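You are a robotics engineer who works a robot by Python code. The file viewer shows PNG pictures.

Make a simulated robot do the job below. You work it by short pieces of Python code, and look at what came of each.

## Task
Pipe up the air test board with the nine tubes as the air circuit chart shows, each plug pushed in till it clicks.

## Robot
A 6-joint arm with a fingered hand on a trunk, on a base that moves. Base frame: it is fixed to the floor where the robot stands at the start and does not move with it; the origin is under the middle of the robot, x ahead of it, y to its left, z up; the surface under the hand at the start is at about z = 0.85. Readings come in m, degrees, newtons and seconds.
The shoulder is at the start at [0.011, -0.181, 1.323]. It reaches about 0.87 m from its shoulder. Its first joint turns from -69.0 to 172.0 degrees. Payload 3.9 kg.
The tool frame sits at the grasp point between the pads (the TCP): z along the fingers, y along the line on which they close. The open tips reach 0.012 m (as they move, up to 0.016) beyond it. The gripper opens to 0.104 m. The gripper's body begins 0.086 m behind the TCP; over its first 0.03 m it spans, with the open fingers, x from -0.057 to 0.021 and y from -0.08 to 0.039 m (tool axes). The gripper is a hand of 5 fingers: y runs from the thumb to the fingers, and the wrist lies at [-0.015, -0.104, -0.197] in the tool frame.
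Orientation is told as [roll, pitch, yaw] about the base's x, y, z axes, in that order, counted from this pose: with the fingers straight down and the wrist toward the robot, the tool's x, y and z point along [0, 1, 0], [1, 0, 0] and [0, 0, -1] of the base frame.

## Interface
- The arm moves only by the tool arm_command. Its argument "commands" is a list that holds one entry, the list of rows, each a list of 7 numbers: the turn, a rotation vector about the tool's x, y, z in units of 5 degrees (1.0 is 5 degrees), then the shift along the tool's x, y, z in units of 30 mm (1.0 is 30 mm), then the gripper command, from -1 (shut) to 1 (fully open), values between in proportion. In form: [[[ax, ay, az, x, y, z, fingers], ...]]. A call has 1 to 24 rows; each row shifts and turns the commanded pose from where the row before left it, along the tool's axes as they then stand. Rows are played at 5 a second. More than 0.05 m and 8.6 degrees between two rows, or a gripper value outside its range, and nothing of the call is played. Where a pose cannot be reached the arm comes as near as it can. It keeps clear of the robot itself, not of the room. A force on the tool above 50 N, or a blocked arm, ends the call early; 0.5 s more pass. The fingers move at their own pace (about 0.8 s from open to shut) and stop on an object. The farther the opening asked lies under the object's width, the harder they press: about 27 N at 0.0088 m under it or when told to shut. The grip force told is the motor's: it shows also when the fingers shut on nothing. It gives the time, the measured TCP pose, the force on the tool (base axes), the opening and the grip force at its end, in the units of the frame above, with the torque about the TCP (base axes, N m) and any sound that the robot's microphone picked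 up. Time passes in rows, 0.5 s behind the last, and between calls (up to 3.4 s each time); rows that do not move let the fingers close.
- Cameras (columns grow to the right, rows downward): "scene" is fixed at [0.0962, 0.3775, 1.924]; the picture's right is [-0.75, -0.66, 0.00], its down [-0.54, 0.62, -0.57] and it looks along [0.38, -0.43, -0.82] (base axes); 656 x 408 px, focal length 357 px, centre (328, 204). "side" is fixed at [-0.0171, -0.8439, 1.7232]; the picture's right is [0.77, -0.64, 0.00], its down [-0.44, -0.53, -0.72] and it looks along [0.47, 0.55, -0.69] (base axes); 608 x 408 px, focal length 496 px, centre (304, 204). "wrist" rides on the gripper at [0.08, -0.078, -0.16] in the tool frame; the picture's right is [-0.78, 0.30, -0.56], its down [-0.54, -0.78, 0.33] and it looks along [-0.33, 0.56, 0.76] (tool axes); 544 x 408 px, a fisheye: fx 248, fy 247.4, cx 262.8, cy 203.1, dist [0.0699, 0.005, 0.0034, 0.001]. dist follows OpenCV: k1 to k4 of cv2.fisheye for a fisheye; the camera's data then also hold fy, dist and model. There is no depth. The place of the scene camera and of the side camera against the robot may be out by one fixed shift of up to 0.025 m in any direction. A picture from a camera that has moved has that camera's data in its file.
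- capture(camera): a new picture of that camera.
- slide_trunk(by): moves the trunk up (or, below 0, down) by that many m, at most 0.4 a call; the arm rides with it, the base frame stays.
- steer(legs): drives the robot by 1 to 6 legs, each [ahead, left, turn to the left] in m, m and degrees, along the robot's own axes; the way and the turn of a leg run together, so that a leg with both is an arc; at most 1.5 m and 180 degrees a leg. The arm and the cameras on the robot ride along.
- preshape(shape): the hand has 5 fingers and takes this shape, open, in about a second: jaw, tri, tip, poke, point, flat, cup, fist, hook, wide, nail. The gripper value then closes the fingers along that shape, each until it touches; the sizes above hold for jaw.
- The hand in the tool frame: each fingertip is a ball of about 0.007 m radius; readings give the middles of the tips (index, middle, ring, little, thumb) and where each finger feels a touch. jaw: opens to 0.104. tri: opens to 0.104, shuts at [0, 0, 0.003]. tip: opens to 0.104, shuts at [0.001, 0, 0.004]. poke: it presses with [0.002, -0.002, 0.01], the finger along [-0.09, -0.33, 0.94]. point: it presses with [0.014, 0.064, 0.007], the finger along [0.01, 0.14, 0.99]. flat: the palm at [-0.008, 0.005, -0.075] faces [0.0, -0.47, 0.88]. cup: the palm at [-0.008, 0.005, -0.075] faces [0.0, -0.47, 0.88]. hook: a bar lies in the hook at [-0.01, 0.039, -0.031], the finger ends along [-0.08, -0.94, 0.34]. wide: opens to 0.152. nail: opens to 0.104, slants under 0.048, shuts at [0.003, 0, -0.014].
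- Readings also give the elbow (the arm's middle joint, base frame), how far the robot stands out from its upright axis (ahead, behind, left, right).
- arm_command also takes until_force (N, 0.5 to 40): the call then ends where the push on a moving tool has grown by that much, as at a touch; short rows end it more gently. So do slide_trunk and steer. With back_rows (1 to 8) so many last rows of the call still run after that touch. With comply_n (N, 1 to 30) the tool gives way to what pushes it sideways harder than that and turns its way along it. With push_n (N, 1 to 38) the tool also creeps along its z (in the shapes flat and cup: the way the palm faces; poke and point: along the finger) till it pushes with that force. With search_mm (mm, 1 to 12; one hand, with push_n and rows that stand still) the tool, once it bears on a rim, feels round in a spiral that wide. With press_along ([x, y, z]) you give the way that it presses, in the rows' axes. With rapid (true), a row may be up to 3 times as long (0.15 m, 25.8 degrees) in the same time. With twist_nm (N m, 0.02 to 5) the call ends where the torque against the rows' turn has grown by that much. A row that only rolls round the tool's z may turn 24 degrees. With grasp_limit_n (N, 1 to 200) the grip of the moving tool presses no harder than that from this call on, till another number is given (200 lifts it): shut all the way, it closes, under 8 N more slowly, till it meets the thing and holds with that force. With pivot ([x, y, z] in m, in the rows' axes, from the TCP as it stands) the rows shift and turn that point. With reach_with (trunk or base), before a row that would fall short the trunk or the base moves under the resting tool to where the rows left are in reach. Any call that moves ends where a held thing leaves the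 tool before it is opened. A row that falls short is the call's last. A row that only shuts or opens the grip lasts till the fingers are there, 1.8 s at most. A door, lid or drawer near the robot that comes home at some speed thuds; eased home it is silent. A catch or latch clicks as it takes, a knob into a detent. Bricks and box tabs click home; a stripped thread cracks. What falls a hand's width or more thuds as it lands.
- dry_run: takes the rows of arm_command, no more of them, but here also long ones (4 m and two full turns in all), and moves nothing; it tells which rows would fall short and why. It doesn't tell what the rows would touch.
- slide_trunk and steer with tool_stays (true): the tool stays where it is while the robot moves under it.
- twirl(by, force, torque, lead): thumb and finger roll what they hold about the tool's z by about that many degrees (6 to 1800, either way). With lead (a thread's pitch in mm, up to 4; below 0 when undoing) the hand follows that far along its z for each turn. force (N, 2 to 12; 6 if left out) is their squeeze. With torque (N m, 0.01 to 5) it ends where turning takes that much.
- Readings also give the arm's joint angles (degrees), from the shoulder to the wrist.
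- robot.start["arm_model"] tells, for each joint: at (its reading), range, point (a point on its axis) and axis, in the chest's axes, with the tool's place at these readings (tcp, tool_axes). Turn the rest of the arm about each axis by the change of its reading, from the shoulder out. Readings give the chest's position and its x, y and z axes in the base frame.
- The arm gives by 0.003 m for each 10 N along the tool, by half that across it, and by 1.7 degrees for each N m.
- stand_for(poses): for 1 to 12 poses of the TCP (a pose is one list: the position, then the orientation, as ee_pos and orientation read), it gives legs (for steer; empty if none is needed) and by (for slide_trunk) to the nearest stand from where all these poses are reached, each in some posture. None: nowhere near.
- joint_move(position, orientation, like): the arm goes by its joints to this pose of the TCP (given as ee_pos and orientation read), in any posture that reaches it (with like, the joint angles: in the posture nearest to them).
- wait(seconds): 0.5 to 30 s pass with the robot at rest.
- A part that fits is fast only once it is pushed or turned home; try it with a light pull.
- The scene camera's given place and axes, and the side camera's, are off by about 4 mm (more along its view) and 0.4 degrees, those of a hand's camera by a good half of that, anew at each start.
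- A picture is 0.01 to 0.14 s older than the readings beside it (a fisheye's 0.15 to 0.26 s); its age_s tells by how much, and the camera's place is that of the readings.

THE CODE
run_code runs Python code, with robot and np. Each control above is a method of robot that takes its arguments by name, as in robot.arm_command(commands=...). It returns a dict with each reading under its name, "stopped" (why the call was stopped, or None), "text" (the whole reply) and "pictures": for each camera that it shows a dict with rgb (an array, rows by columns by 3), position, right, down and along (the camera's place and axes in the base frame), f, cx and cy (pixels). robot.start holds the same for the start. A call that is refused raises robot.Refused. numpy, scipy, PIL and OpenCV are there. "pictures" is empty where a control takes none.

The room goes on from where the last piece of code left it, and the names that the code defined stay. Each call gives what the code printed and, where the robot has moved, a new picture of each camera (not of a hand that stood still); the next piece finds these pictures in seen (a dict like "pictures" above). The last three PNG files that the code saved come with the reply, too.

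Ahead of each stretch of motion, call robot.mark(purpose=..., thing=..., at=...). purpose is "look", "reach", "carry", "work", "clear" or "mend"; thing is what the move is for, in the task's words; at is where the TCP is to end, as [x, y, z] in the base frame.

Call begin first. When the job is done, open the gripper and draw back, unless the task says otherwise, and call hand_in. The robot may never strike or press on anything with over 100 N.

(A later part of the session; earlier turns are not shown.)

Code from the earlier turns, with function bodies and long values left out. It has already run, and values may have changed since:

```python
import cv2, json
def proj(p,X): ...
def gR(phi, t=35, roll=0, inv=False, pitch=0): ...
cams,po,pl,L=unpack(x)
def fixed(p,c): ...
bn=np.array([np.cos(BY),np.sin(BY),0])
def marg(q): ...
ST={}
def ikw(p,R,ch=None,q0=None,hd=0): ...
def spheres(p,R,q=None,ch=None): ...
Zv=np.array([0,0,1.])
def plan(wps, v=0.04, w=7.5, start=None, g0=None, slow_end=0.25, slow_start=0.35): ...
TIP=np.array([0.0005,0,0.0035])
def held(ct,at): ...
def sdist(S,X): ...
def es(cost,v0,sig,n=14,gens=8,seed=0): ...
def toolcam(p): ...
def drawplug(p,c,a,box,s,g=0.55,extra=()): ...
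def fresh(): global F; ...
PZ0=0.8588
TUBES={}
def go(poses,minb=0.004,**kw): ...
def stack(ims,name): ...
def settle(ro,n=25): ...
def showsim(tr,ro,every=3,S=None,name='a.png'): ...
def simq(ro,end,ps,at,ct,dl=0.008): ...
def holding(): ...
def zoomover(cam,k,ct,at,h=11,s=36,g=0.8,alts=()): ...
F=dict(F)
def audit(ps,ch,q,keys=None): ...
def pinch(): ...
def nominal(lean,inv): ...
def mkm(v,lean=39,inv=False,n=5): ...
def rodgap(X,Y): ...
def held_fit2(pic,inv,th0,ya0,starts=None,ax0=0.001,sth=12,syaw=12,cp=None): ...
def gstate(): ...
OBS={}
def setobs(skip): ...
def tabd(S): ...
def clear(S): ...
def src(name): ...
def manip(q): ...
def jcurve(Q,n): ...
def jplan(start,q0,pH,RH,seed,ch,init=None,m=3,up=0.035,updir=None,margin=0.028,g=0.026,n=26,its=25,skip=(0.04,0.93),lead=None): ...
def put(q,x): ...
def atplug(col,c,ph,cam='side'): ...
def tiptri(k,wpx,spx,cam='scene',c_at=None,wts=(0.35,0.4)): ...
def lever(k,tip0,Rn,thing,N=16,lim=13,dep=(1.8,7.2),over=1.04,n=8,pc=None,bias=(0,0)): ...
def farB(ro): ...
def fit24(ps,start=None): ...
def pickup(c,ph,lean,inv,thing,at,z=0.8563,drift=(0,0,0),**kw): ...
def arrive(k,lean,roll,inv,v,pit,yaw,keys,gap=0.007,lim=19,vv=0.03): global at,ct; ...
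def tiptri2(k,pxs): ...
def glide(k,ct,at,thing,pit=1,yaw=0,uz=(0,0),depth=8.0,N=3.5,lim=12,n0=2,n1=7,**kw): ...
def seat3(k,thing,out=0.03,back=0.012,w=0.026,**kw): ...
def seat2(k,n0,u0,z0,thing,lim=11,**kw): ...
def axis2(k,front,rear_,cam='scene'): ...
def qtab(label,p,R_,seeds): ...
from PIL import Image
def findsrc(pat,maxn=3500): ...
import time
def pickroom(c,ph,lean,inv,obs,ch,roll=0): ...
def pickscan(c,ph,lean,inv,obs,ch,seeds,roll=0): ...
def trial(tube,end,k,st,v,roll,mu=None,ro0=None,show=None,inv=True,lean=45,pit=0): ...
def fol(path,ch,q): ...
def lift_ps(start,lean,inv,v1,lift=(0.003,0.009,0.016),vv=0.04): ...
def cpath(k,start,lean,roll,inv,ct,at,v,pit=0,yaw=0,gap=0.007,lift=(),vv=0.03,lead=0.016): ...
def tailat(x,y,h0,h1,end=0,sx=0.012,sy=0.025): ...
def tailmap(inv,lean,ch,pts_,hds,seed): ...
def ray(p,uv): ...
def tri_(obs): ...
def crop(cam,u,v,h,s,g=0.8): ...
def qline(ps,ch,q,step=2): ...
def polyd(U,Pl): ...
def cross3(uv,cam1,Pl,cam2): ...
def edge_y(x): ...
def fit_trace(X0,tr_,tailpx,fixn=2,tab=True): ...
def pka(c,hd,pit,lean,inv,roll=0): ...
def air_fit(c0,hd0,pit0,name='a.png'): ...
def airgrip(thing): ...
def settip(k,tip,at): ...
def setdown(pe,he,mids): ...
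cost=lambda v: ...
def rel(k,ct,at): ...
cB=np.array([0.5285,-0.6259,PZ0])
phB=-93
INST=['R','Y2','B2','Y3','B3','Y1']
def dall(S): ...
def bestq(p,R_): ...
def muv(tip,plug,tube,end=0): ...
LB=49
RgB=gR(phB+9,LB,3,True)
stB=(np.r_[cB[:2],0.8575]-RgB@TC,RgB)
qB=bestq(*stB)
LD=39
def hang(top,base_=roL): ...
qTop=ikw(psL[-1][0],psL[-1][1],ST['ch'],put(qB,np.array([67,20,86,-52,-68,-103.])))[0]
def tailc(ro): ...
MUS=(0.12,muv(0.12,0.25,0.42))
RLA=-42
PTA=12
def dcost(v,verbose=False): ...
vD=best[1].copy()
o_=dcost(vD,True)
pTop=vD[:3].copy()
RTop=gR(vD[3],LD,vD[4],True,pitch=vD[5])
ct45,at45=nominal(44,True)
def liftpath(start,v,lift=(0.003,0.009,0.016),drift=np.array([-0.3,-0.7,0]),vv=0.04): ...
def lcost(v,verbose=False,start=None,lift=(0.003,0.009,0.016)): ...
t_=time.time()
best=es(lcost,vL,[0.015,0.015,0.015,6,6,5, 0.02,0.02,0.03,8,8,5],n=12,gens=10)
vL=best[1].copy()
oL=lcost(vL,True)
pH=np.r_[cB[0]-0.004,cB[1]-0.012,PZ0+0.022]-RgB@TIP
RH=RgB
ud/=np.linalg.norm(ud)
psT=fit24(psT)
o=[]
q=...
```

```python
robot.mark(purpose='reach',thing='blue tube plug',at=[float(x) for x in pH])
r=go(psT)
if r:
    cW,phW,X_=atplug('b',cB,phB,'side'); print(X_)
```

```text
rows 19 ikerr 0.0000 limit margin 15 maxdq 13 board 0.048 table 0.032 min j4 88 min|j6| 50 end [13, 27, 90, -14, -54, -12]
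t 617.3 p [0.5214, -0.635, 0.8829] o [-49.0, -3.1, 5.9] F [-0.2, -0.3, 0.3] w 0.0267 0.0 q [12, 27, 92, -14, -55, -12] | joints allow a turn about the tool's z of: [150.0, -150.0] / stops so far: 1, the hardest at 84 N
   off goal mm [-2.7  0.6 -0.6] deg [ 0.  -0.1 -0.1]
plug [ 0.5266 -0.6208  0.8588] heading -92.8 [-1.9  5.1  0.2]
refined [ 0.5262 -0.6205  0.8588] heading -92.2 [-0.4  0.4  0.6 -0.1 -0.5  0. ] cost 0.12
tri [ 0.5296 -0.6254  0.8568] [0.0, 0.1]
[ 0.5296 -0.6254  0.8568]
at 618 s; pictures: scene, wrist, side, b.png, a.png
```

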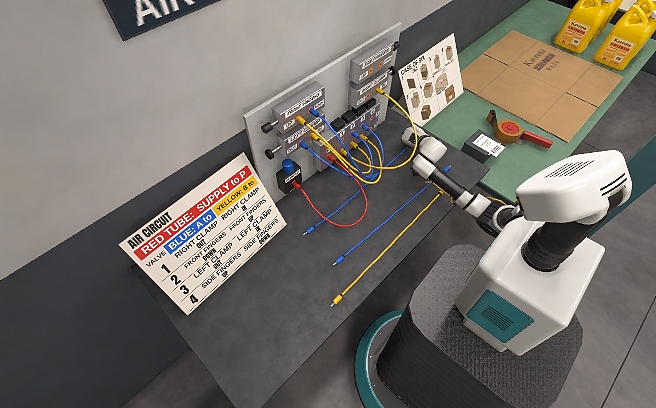

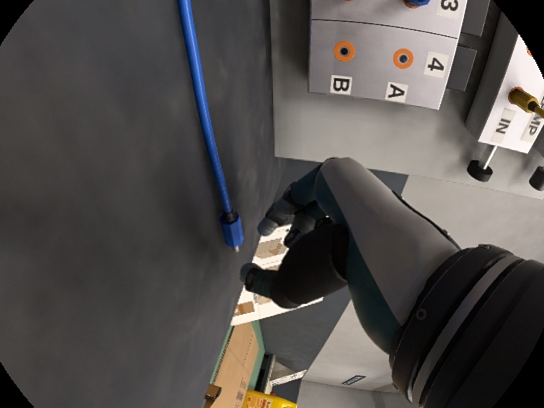

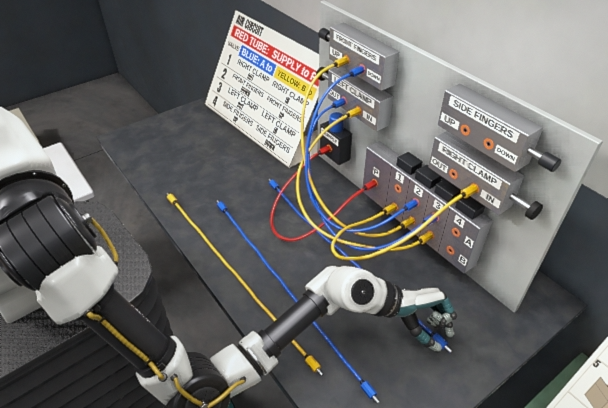

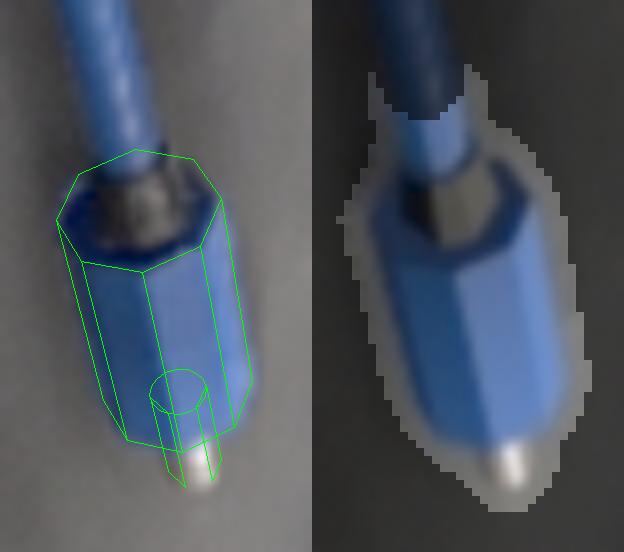

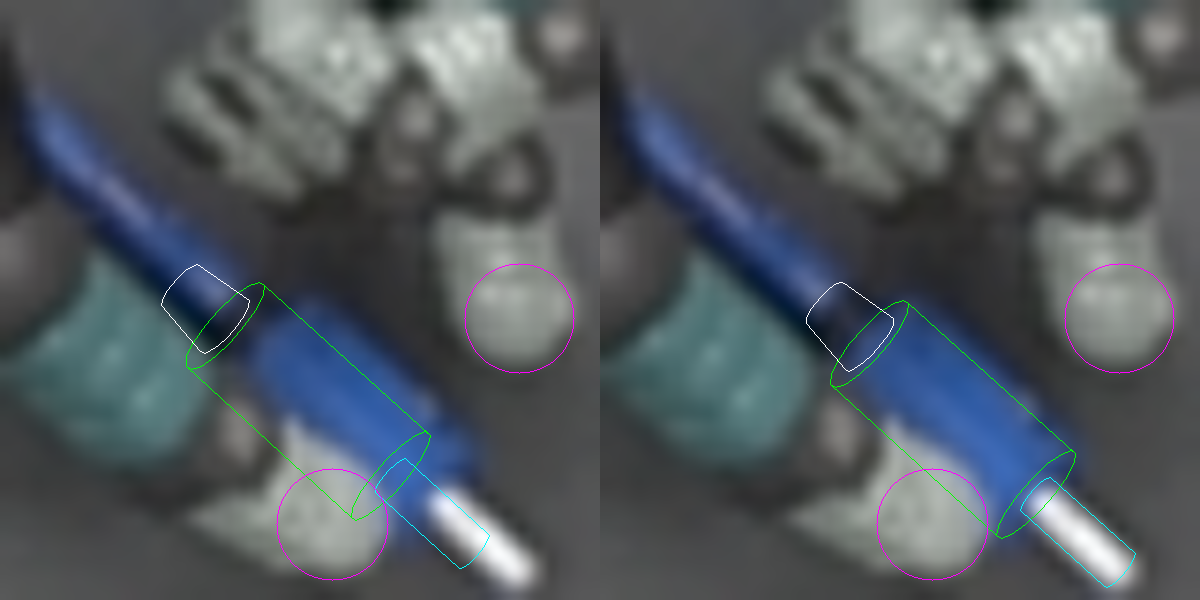

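```python
cB=np.array([0.529,-0.6259,PZ0])
ok=pickup(cB,phB+9,LB,True,'blue tube plug',po['A1'],z=0.856,roll=3,drift=(-0.3,-0.7,0))
print(ok)
if ok:
    fresh(); (ct,at),im=held_fit2(F['wrist'],True,LB-4,0,cp=pinch()); stack([im],'b.png'); print(ct*1000,at)
    sd_=fixed(F['side'],'side'); u,v=proj(sd_,ST['p'])[0]; box=(int(u)-26,int(v)-26,int(u)+26,int(v)+26)
    Image.fromarray(drawplug(sd_,*held(ct,at),box,14,0.8)).save('a.png')
```

```text
rows 7 ikerr 0.0000 limit margin 46 maxdq 2 board 0.105 table 0.008 min j4 87 min|j6| 51 end [13, 23, 87, -18, -51, -11]
t 620.2 p [0.5289, -0.6205, 0.859] o [-49.0, -3.1, 6.0] F [-0.4, -0.3, 3.1] w 0.0171 4.3 q [13, 23, 87, -19, -52, -12] | mean force: [-0.21, -0.23, 2.5] / touch: [[0.0025, 0.0088, 0.006], -, -, -, [-0.0016, -0.0109, 0.003]] / joints allow a turn about the tool's z of: [130.0, -130.0] / stops so far: 1, the hardest at 84 N
   off goal mm [0.9 2.2 0.3] deg [ 0.  -0.1  0. ]
tips [0.0004, 0.0125, 0.0034] [-0.0022, -0.0139, 0.0023]
t 620.2 w 17.1 g 4.3 tips 26.4 [ 0.4 12.5  3.4] [ -2.2 -13.9   2.3] [[0.0025, 0.0088, 0.006], -, -, -, [-0.0016, -0.0109, 0.003]]
t 621.8 p [0.5249, -0.6312, 0.8759] o [-48.9, -3.1, 6.1] F [0.1, 0.0, 0.2] w 0.014 4.1 q [13, 25, 90, -16, -54, -12] | touch: [[0.0001, 0.007, 0.0032], -, -, -, [-0.0006, -0.0075, 0.003]] / joints allow a turn about the tool's z of: [140.0, -140.0] / stops so far: 1, the hardest at 84 N
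   off goal mm [-0.1 -1.6  0.9] deg [0.1 0.  0.1]
t 621.8 w 14.0 g 4.1 tips 25.5 [ 0.9 11.9  4.3] [ -0.2 -13.6   2.6] [[0.0001, 0.007, 0.0032], -, -, -, [-0.0006, -0.0075, 0.003]]
True
held [-0.9 -0.9  5.4 45.6 -8.1 40.2] cost 0.146 [(1.0, 45.5, -8.2), (1.0, 45.8, -7.9), (1.05, 45.8, -7.7), (2.74, 43.8, 1.9)]
[-0.8817 -0.8714  5.391 ] [-0.6921 -0.1407  0.7079]
at 622 s; pictures: scene, wrist, side, b.png, a.png
```

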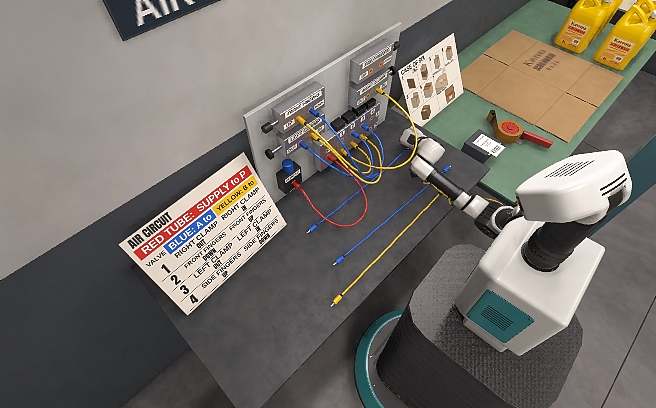

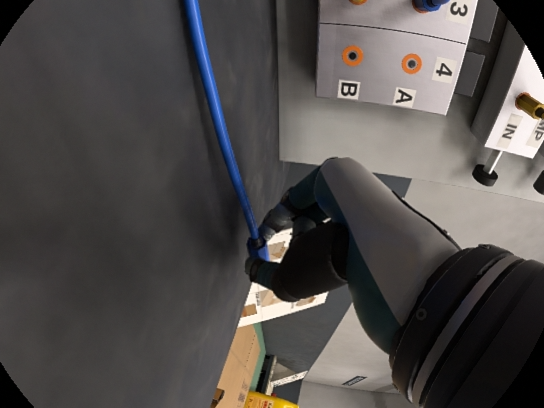

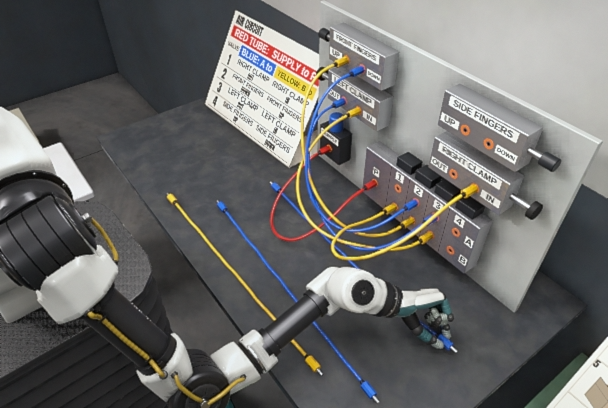

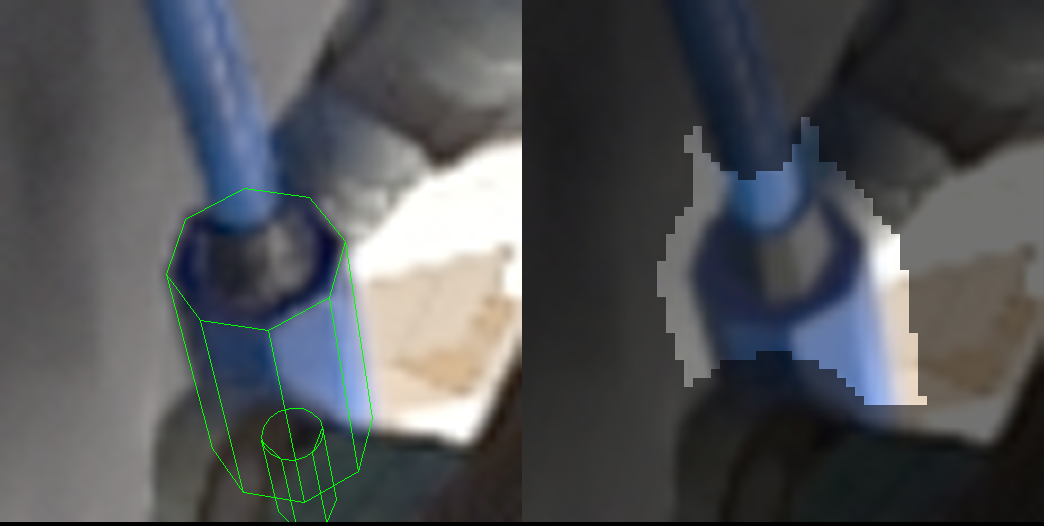

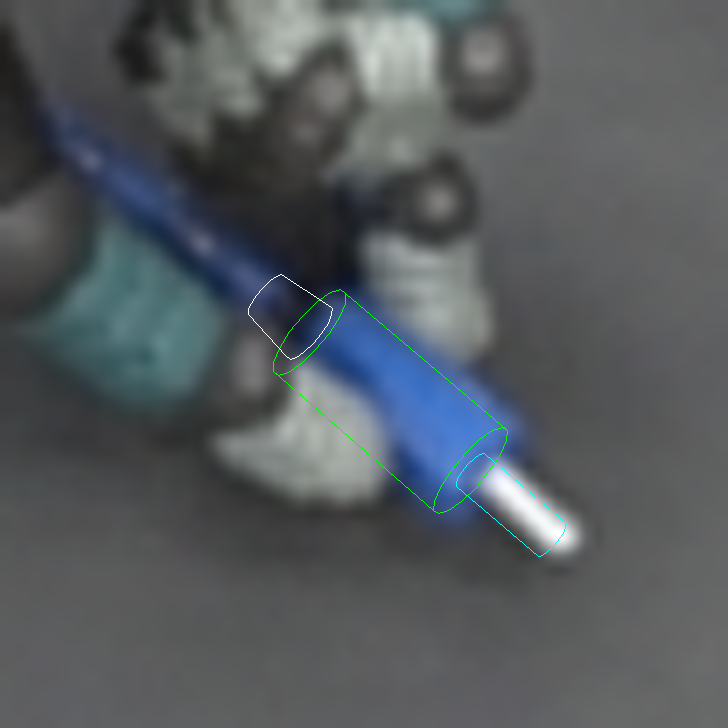

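```python
psL=liftpath((ST['p'].copy(),ST['R'].copy()),vL,lift=(),vv=0.036); print(len(psL)); audit(psL,ST['ch'],ST['q'],keys=INST)
robot.mark(purpose='carry',thing='blue tube plug',at=[float(x) for x in po['A1']-bn*0.04])
r=go(fit24(psL),grasp_limit_n=17); gstate(); print(holding())
if r and holding():
    fresh(); sc_,sd_=fixed(F['scene'],'scene'),fixed(F['side'],'side')
    (ct,at),im=held_fit2(F['wrist'],True,42,0,cp=pinch()); stack([im],'b.png'); print(ct*1000,at)
    im=cv2.resize(F['side']['rgb'],None,fx=2.5,fy=2.5,interpolation=cv2.INTER_CUBIC)
    for u in proj(sd_,oL[1].X): cv2.circle(im,(int(u[0]*2.5),int(u[1]*2.5)),3,(255,0,255),-1)
    Image.fromarray(im[:,700:]).save('a.png')
```

```text
20
rows 20 err 0.0000 margin 33 maxdq 8 board 0.118 table 0.036 plugs 0.137 j2 17 j4 90 end [66, 17, 93, -47, -71, -108] {'Y1': (5, 0)}
rows 20 ikerr 0.0000 limit margin 33 maxdq 8 board 0.118 table 0.036 min j4 90 min|j6| 52 end [66, 17, 93, -47, -71, -108]
t 626.2 p [0.493, -0.6329, 1.453] o [-122.8, 24.6, -16.4] F [-0.9, 0.0, -1.3] w 0.0124 7.9 q [67, 16, 92, -48, -71, -108] | touch: [[0.0005, 0.0078, 0.0031], -, -, -, [-0.0022, -0.0077, 0.0037]] / joints allow a turn about the tool's z of: [60.0, -130.0] / stops so far: 1, the hardest at 84 N
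   off goal mm [-0.6 -1.   1.1] deg [ 0.1  0.1 -0. ]
t 626.2 w 12.4 g 7.9 tips 24.8 [ 0.9 11.9  4.3] [ -2.  -12.9   3.3] [[0.0005, 0.0078, 0.0031], -, -, -, [-0.0022, -0.0077, 0.0037]]
True
held [-0.4 -0.5  4.3 44.7 -1.7 -5.5] cost 0.132 [(1.0, 45.0, -1.2), (1.01, 44.3, -2.0), (1.02, 44.8, -1.8), (1.42, 42.5, -2.8)]
[-0.38   -0.5385  4.2901] [-0.7106 -0.0294  0.703 ]
at 627 s; pictures: scene, wrist, side, b.png, a.png
```

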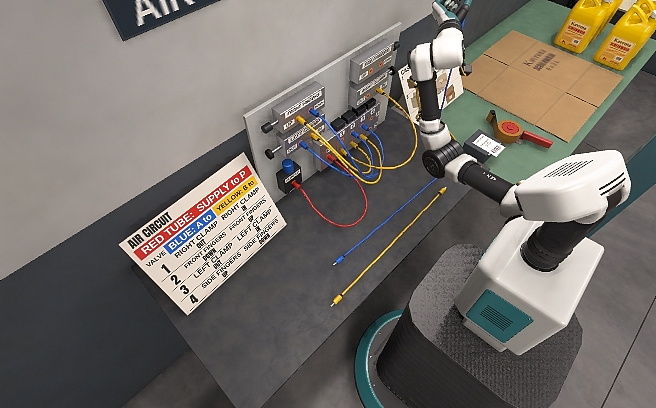

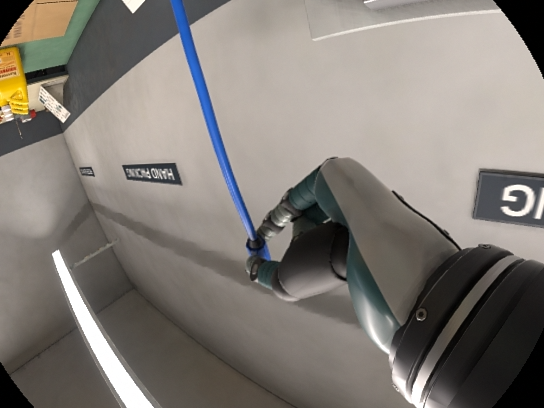

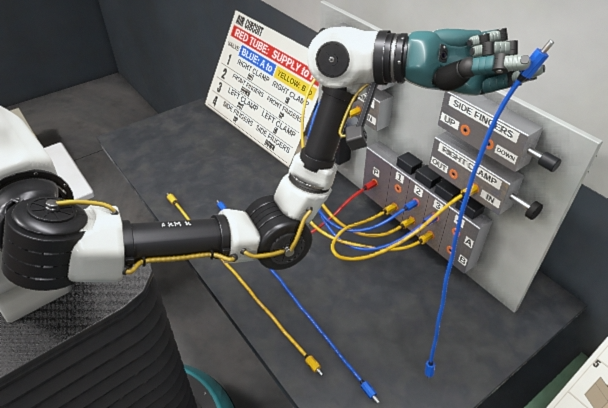

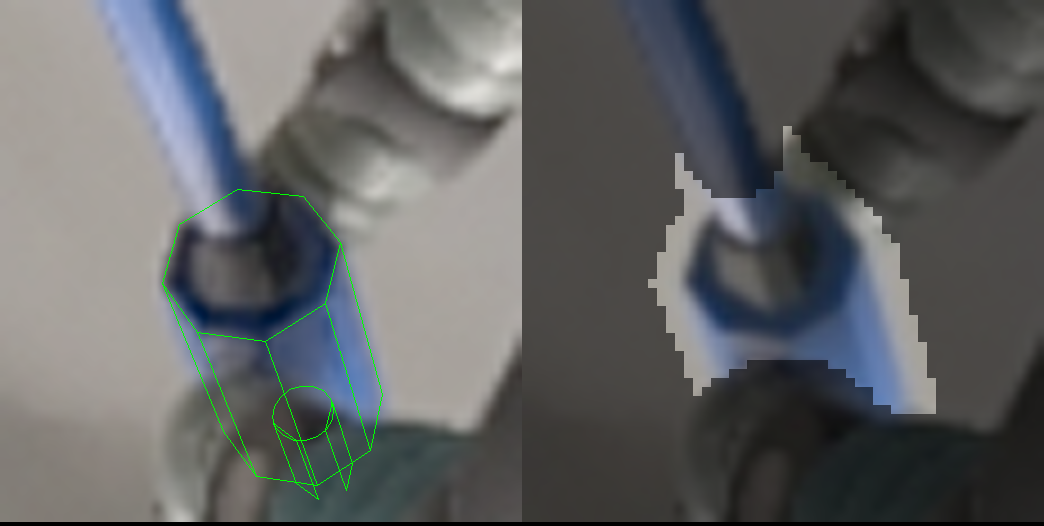

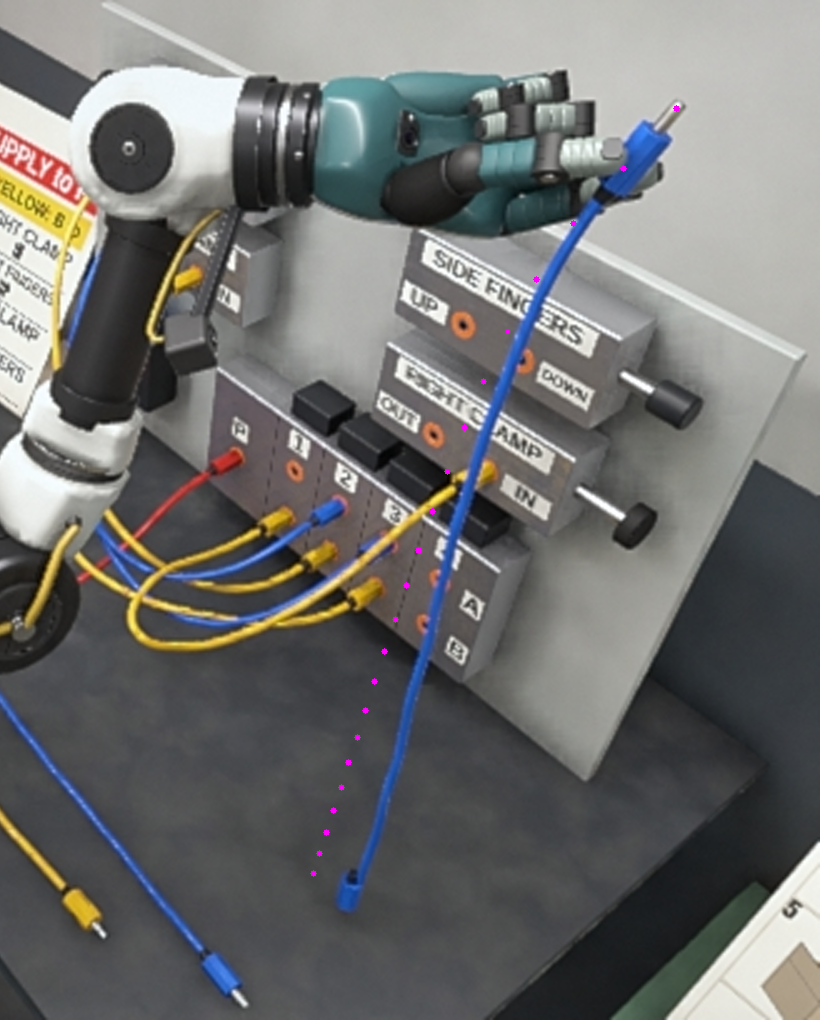

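```python
ims=[]
for i in range(3):
    fresh(); ims.append(crop('side',425,355,40,7))
Image.fromarray(np.hstack(ims)).save('b.png')
sd_=fixed(F['side'],'side'); sc_=fixed(F['scene'],'scene')
LD=44; ctD,atD=nominal(LD,True); ctD=ctD+atD*0.004
ro=oL[1].copy(); OBS.clear(); c=ST['p']+ST['R']@ctD; ro.X+=Zv*0.03; ro.hold(1,c+Zv*0.03,ST['R']@atD)
for i in range(15): ro.step(its=5,visc=0.02)
ro.X-=Zv*0.03; ro.hold(1,c,ST['R']@atD); settle(ro,3); roH=ro; print(ro.X[:2].round(3),proj(sd_,ro.X[:2]))
im=cv2.resize(F['side']['rgb'],None,fx=2.5,fy=2.5,interpolation=cv2.INTER_CUBIC)
for u in proj(sd_,ro.X): cv2.circle(im,(int(u[0]*2.5),int(u[1]*2.5)),3,(255,0,255),-1)
Image.fromarray(im[:,700:]).save('a.png')
```

```text
[[ 0.464 -0.61   0.861]
 [ 0.464 -0.611  0.891]] [[411.4526 354.4702]
 [413.901  346.0827]]
at 631 s; pictures: b.png, a.png
```

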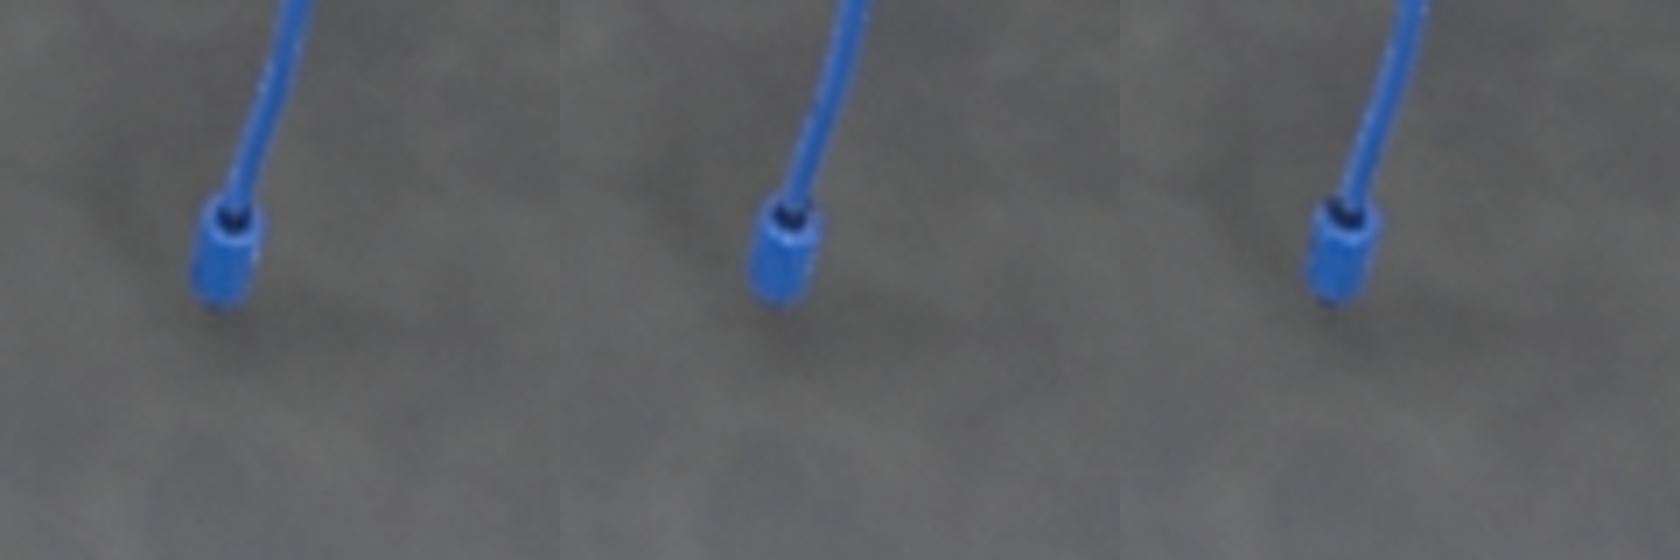

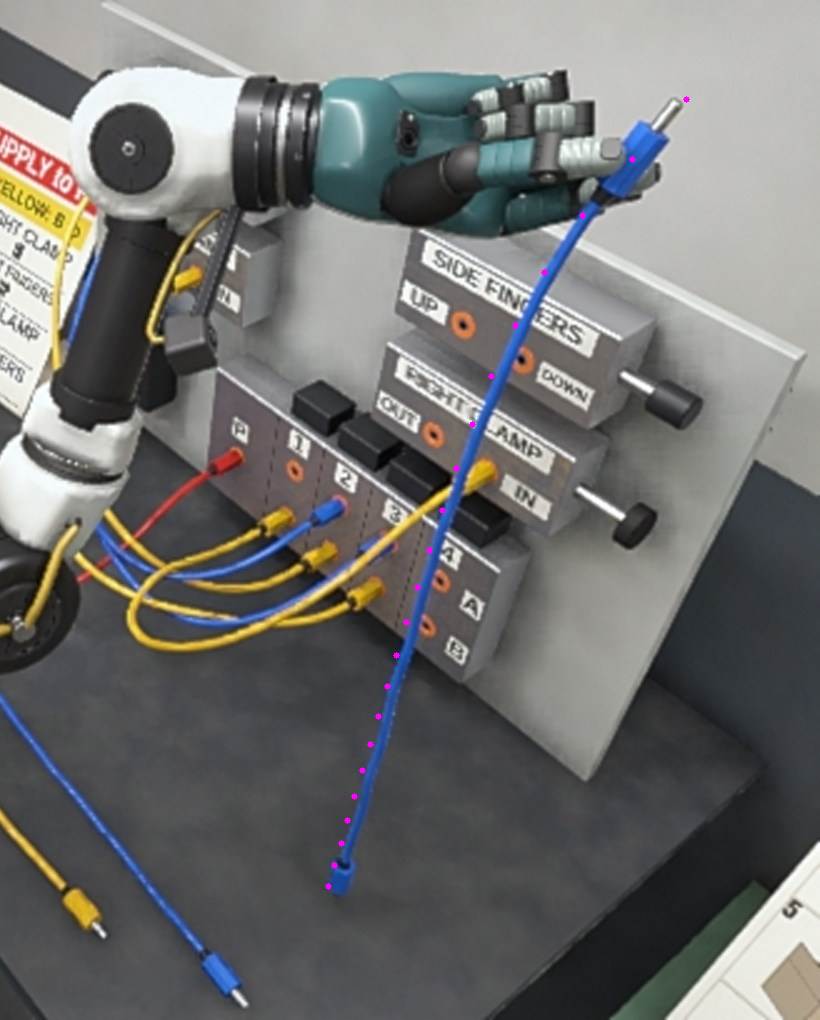

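```python
stH=(ST['p'].copy(),ST['R'].copy()); qH=ST['q'].copy()
def dcost(v,verbose=False):
    tot=0
    for mu in MUS:
        r0=roH.copy(); r0.mu=mu
        c=cc6('B1',1,'A1',stH,LD,True,ST['ch'],v,RLA,pit=PTA,q0=qH,gap=0.016,vv=0.032,far=tailc,lift=(),ro0=r0,cap=(18,40),verbose=verbose)
        if not verbose: tot+=c/2
    return c if verbose else tot
v0=vD[6:].copy(); RLA=-40; PTA=10
t_=time.time(); print(dcost(v0)); best=es(dcost,v0,[0.010,0.015,0.012,5,5,4]*2+[0.006,0.008,0.012,4,4,4],n=10,gens=8); print(best[0],best[1].round(3).tolist(),time.time()-t_)
vA1=best[1].copy(); o_=dcost(vA1,True); qline(o_[0],ST['ch'],qH)
```

```text
7.013852089962673
6.275672548456635 [0.479, -0.512, 1.302, -19.774, -62.209, 53.838, 0.534, -0.454, 1.197, -17.883, -51.53, 44.45, 0.644, -0.397, 1.02, -16.288, -43.275, 12.805] 88.06733632087708
cost 8.58 len 0.59 pen 0.00 hook 0.03 (up 0.009 hard 0.20) hand 0.00
 pivot [6, 4, 2, 2, 3, 3, 3, 5, 6, 6, 6, 6, 7, 7, 8, 9, 11, 14, 14, 14] 
 other [-13, -11, -11, -13, -16, -17, -17, -19, -19, -19, -18, -18, -18, -18, -19, -19, -20, -16, -12, -7] far end [  0.436  -0.747   0.852 -79.921]
 hand-tube [116, 113, 114, 120, 131, 144, 156, 149, 134, 118, 107, 102, 101, 91, 70, 51, 34, 29, 30, 23] 
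 plug-tube [343, 316, 289, 262, 236, 211, 187, 163, 139, 118, 101, 90, 85, 89, 89, 60, 36, 28, 38, 33] 
 tip [240, 224, 211, 200, 187, 177, 164, 152, 138, 123, 108, 92, 75, 59, 43, 31, 17, 17, 22, 13] 
 own tube [49, 49, 48, 47, 47, 47, 47, 47, 48, 48, 49, 49, 49, 50, 51, 51, 53, 55, 56, 57] [('Y2', 15, [-0.02, -0.03, 0.05]), ('B2', 15, [-0.02, -0.01, 0.04]), ('B3', 16, [-0.01, -0.01, 0.02]), ('Y3', 16, [-0.0, -0.0, 0.0]), ('Y1', 16, [-0.01, 0.06, -0.01])]
rows 20 err 0.0000 margin 16 maxdq 7 board 0.038 table 0.072 plugs 0.036 j2 -7 j4 96 end [36, -6, 96, -3, -85, -115] {}
cost 3.97 len 0.59 pen 0.00 hook 0.00 (up 0.000 hard 0.18) hand 0.00
 pivot [6, 4, 2, 2, 3, 2, 1, 2, 1, 0, -1, -3, -4, -4, -4, -4, -5, -6, -8, -7] 
 other [-13, -11, -11, -13, -16, -16, -16, -18, -18, -18, -18, -19, -20, -22, -23, -25, -23, -22, -20, -15] far end [  0.475  -0.65    0.858 -61.432]
 hand-tube [116, 113, 114, 120, 131, 144, 156, 149, 134, 118, 107, 102, 101, 91, 70, 51, 34, 29, 30, 23] 
 plug-tube [343, 316, 289, 262, 236, 211, 187, 163, 139, 118, 101, 90, 85, 89, 89, 60, 36, 28, 38, 33] 
 tip [240, 224, 211, 200, 187, 177, 164, 152, 138, 123, 108, 92, 75, 59, 43, 31, 17, 17, 22, 13] 
 own tube [49, 49, 48, 47, 47, 46, 46, 46, 45, 45, 44, 43, 43, 42, 42, 42, 42, 42, 42, 43] [('Y2', 15, [-0.04, -0.04, 0.07]), ('B2', 15, [-0.01, -0.01, 0.03]), ('B3', 16, [-0.01, -0.01, 0.03]), ('Y3', 16, [-0.01, -0.01, 0.01])]
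rows 20 err 0.0000 margin 16 maxdq 7 board 0.038 table 0.072 plugs 0.036 j2 -7 j4 96 end [36, -6, 96, -3, -85, -115] {}
0 [ 0.49 -0.62  1.44] [64, 16, 97, -45, -73, -110] e0.000 m0.40
2 [ 0.49 -0.58  1.39] [56, 13, 110, -39, -78, -114] e0.000 m0.40
4 [ 0.49 -0.54  1.34] [49, 8, 120, -34, -81, -117] e0.000 m0.37
6 [ 0.49 -0.51  1.29] [42, 2, 126, -31, -82, -119] e0.000 m0.33
8 [ 0.51 -0.48  1.24] [36, -3, 127, -28, -80, -119] e0.000 m0.33
10 [ 0.54 -0.45  1.18] [34, -6, 122, -27, -80, -117] e0.000 m0.35
12 [ 0.57 -0.43  1.13] [35, -7, 115, -24, -81, -114] e0.000 m0.38
14 [ 0.61 -0.42  1.08] [36, -7, 105, -20, -83, -111] e0.000 m0.42
16 [ 0.63 -0.39  1.02] [38, -6, 97, -14, -85, -109] e0.000 m0.44
18 [ 0.63 -0.36  0.99] [35, -6, 98, -5, -86, -114] e0.000 m0.44
at 631 s; pictures: a.png
```

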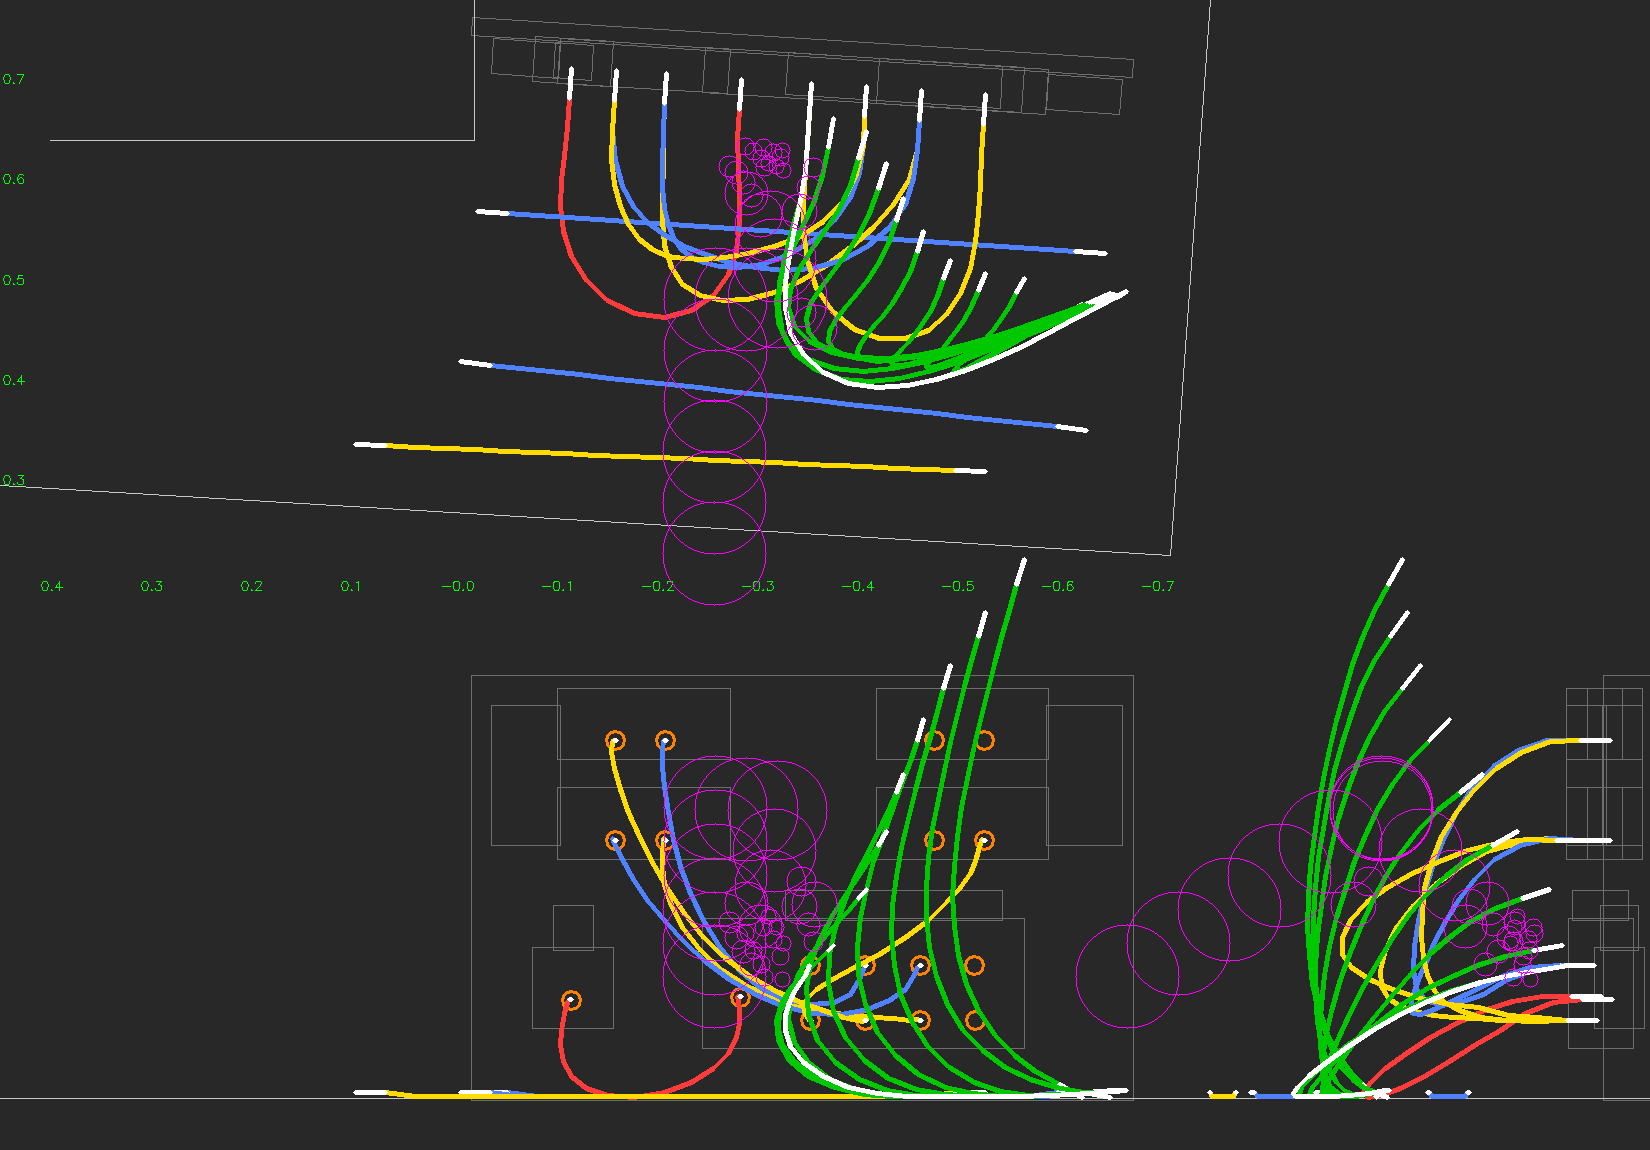

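```python
vA1[12]=0.631; vA1[14]=1.025
print(dcost(vA1))
robot.mark(purpose='carry',thing='blue tube plug',at=[float(x) for x in o_[0][-1][0]])
r=arrive('A1',LD,RLA,True,vA1,PTA,0,['A1','A4','B4','RO'],gap=0.016,lim=17,vv=0.032)
```

```text
6.719273284039085
rows 20 ikerr 0.0000 limit margin 16 maxdq 7 board 0.042 table 0.072 min j4 96 min|j6| 73 end [36, -6, 96, -3, -85, -115]
t 635.7 p [0.6383, -0.3581, 0.9798] o [-56.4, 39.5, 78.1] F [-0.2, -0.2, -1.3] w 0.0113 7.7 q [36, -6, 95, -4, -86, -115] | touch: [[0.0011, 0.0063, 0.003], -, -, -, [-0.0012, -0.0084, 0.0029]] / joints allow a turn about the tool's z of: [80.0, -80.0] / stops so far: 1, the hardest at 84 N
   off goal mm [ 1.8 -3.5 -1.1] deg [-0.1  0.5 -0.3]
t 635.7 w 11.3 g 7.7 tips 25.2 [ 1.8 11.   2.9] [ -2.2 -14.2   3. ] [[0.0011, 0.0063, 0.003], -, -, -, [-0.0012, -0.0084, 0.0029]]
t 636.3 w 11.2 g 7.3 tips 25.2 [ 1.8 11.   2.9] [ -2.2 -14.2   3. ] [[0.0019, 0.0057, 0.0032], -, -, -, [-0.0008, -0.0081, 0.0031]]
hand [ 0.6386 -0.3571  0.9811] shift [0.7 1.3 0.8] ['A4', 'B4']
held [ 0.4 -1.   3.7 46.1  2.9 -4.3] cost 0.081 [(1.0, 45.8, 2.7), (1.0, 46.3, 3.0), (1.0, 45.9, 2.6), (1.01, 46.3, 3.3)]
tip (n,u,z) mm [-13.   -2.3  -2. ] pitch 6.0 yaw 0.6
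at 637 s; pictures: scene, wrist, side, b.png, a.png
```

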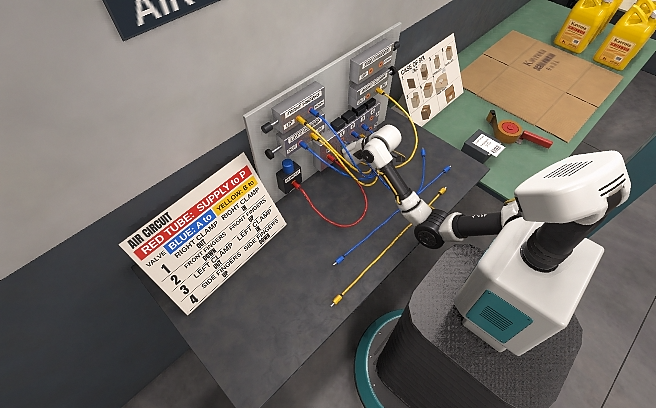

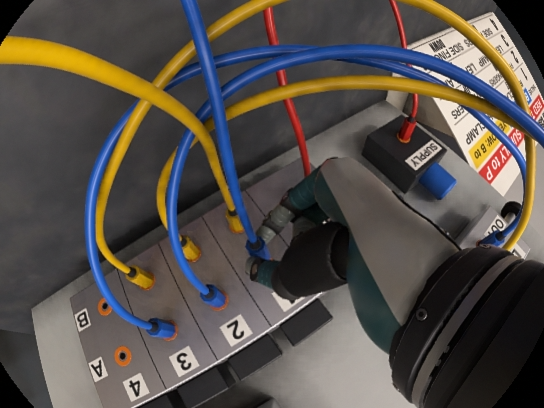

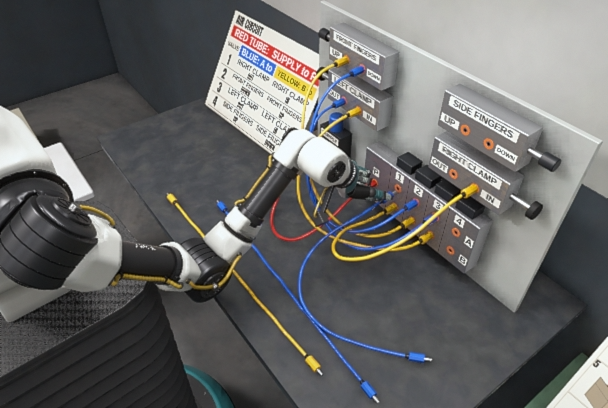

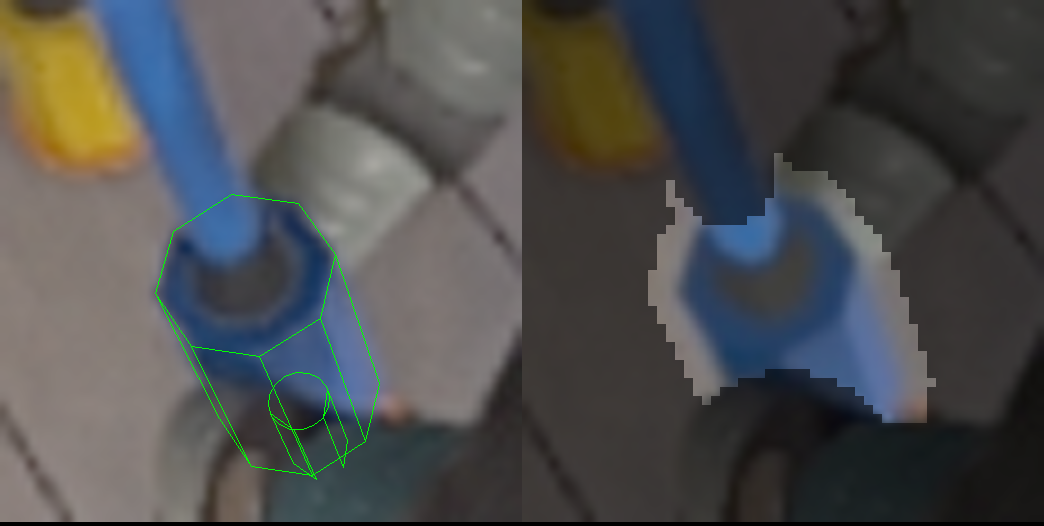

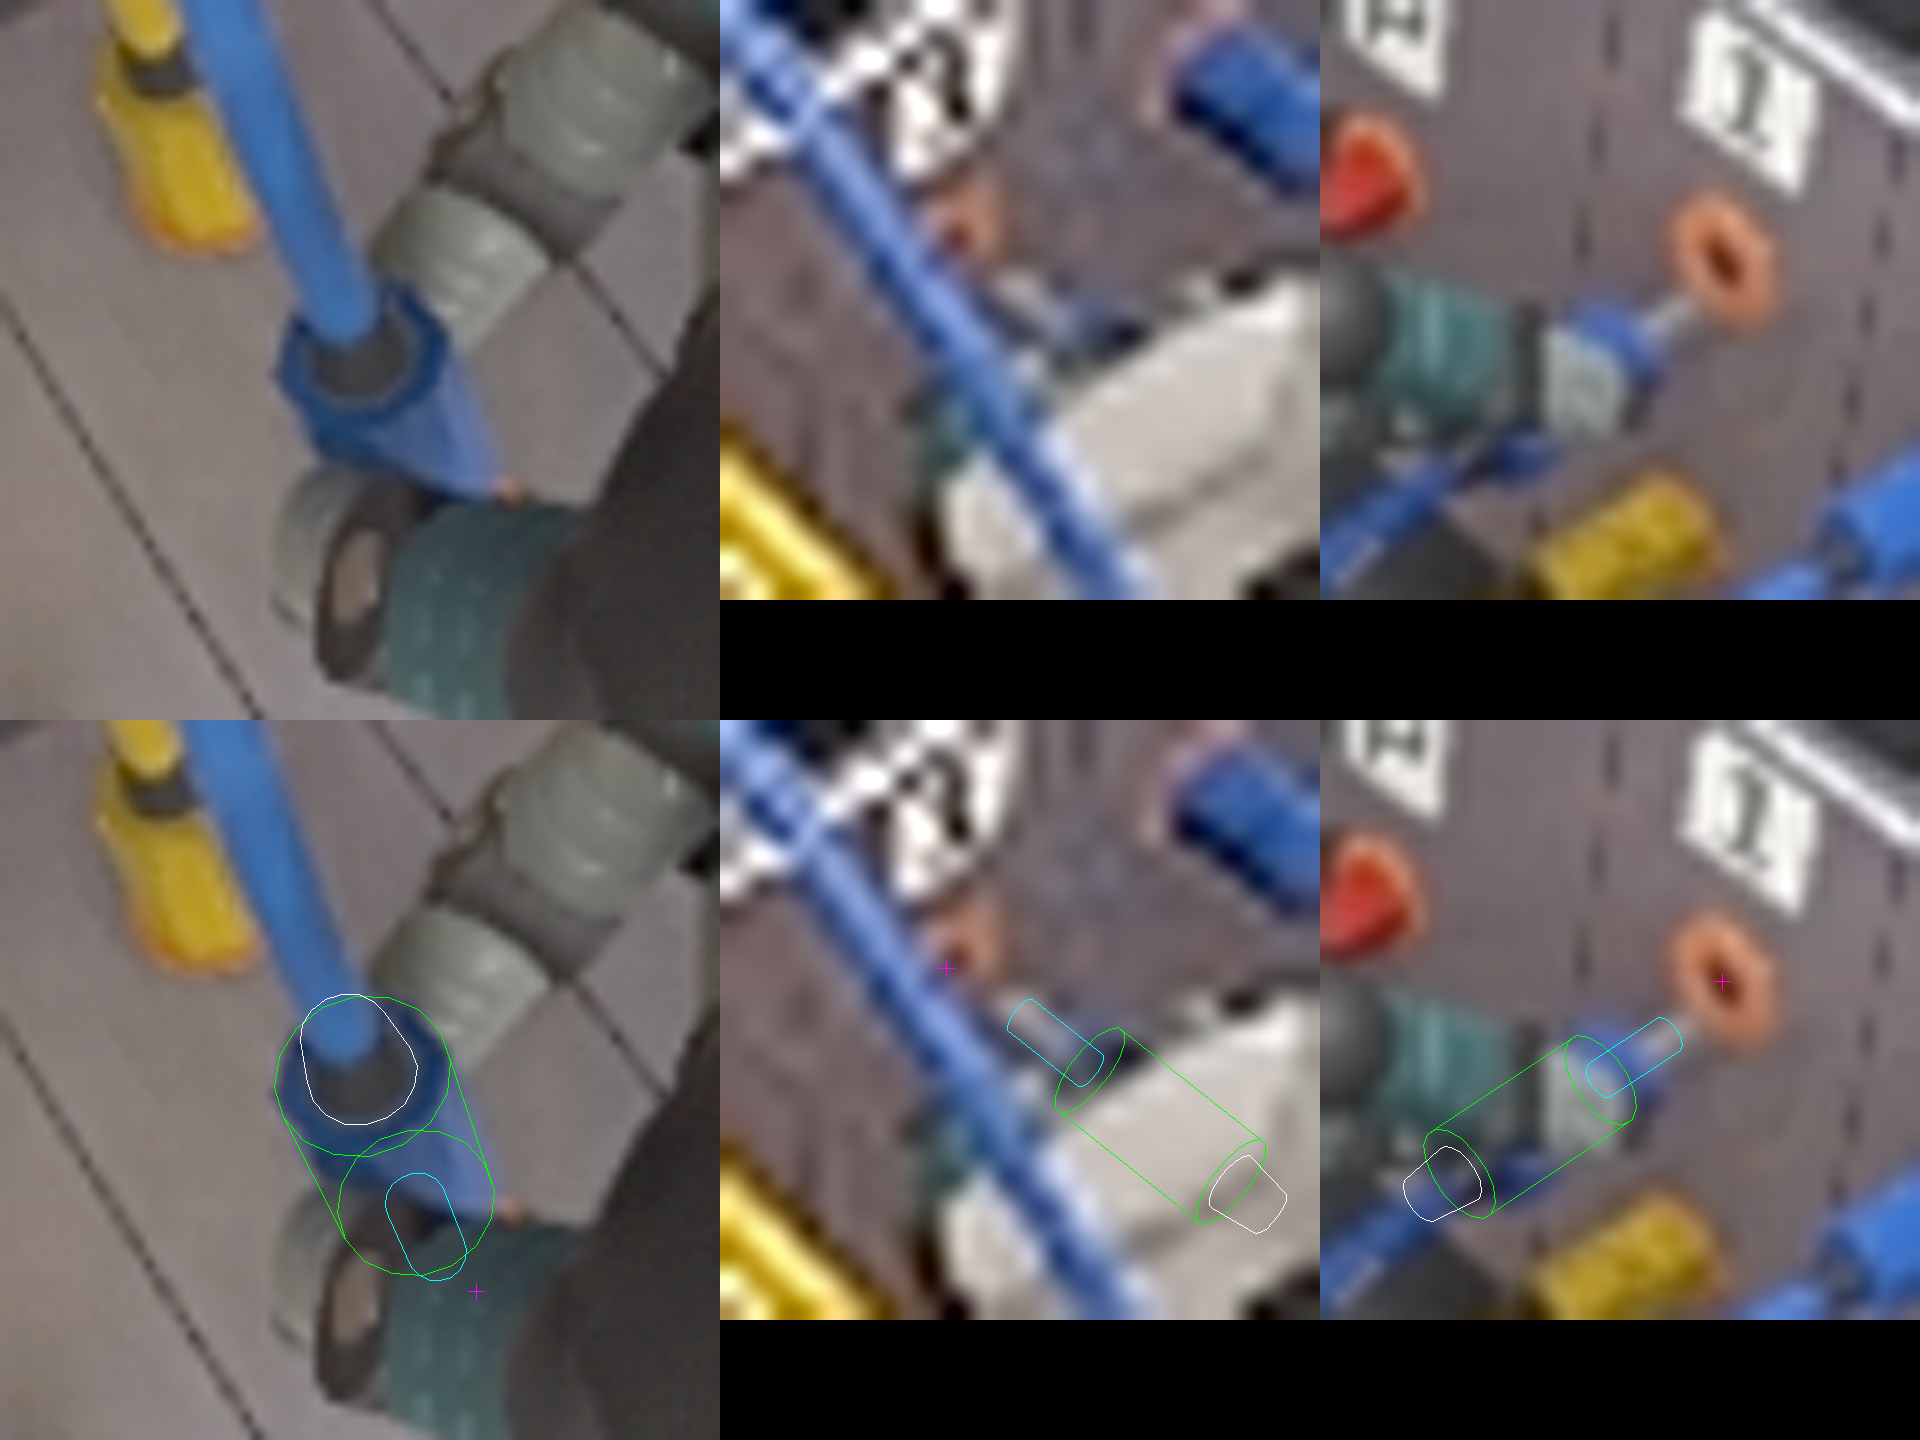

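```python
t1=tiptri2('A1',{'side':(1688,306),'scene':(1002,281)})
ct2=settip('A1',t1,at); print(ct2*1000, (ct2-ct)*1000)
A_=zoomover('side','A1',ct2,at,h=18,s=22); B_=zoomover('scene','A1',ct2,at,h=11,s=36)
Image.fromarray(np.vstack([A_,B_])).save('a.png')
Image.fromarray(drawplug(toolcam(F['wrist']),ct2,at,(215,205,295,285),9,0.6,[ST['R'].T@(po['A1']-ST['p'])])).save('b.png')
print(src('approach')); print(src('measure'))
```

```text
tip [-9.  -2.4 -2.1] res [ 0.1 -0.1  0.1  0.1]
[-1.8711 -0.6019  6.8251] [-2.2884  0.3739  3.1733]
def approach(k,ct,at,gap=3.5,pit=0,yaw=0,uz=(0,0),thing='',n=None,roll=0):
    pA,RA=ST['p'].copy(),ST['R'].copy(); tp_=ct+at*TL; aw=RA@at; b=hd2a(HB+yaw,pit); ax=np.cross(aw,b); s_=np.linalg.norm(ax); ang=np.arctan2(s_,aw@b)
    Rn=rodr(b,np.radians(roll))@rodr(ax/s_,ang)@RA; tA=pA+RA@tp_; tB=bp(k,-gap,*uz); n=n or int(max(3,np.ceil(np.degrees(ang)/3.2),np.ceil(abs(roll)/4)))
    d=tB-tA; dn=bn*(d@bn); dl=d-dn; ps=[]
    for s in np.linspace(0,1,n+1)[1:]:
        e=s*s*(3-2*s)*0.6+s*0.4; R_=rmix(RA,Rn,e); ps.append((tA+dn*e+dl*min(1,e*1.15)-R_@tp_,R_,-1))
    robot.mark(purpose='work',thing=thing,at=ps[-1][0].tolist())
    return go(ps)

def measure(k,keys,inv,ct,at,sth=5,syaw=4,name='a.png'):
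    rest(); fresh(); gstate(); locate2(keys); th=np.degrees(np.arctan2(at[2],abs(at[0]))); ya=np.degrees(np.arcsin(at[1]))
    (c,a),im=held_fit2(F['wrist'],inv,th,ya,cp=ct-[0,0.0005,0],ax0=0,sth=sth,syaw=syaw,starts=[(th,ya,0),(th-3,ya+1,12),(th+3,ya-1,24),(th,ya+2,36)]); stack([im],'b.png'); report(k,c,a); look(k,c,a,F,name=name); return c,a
at 637 s; pictures: a.png, b.png
```

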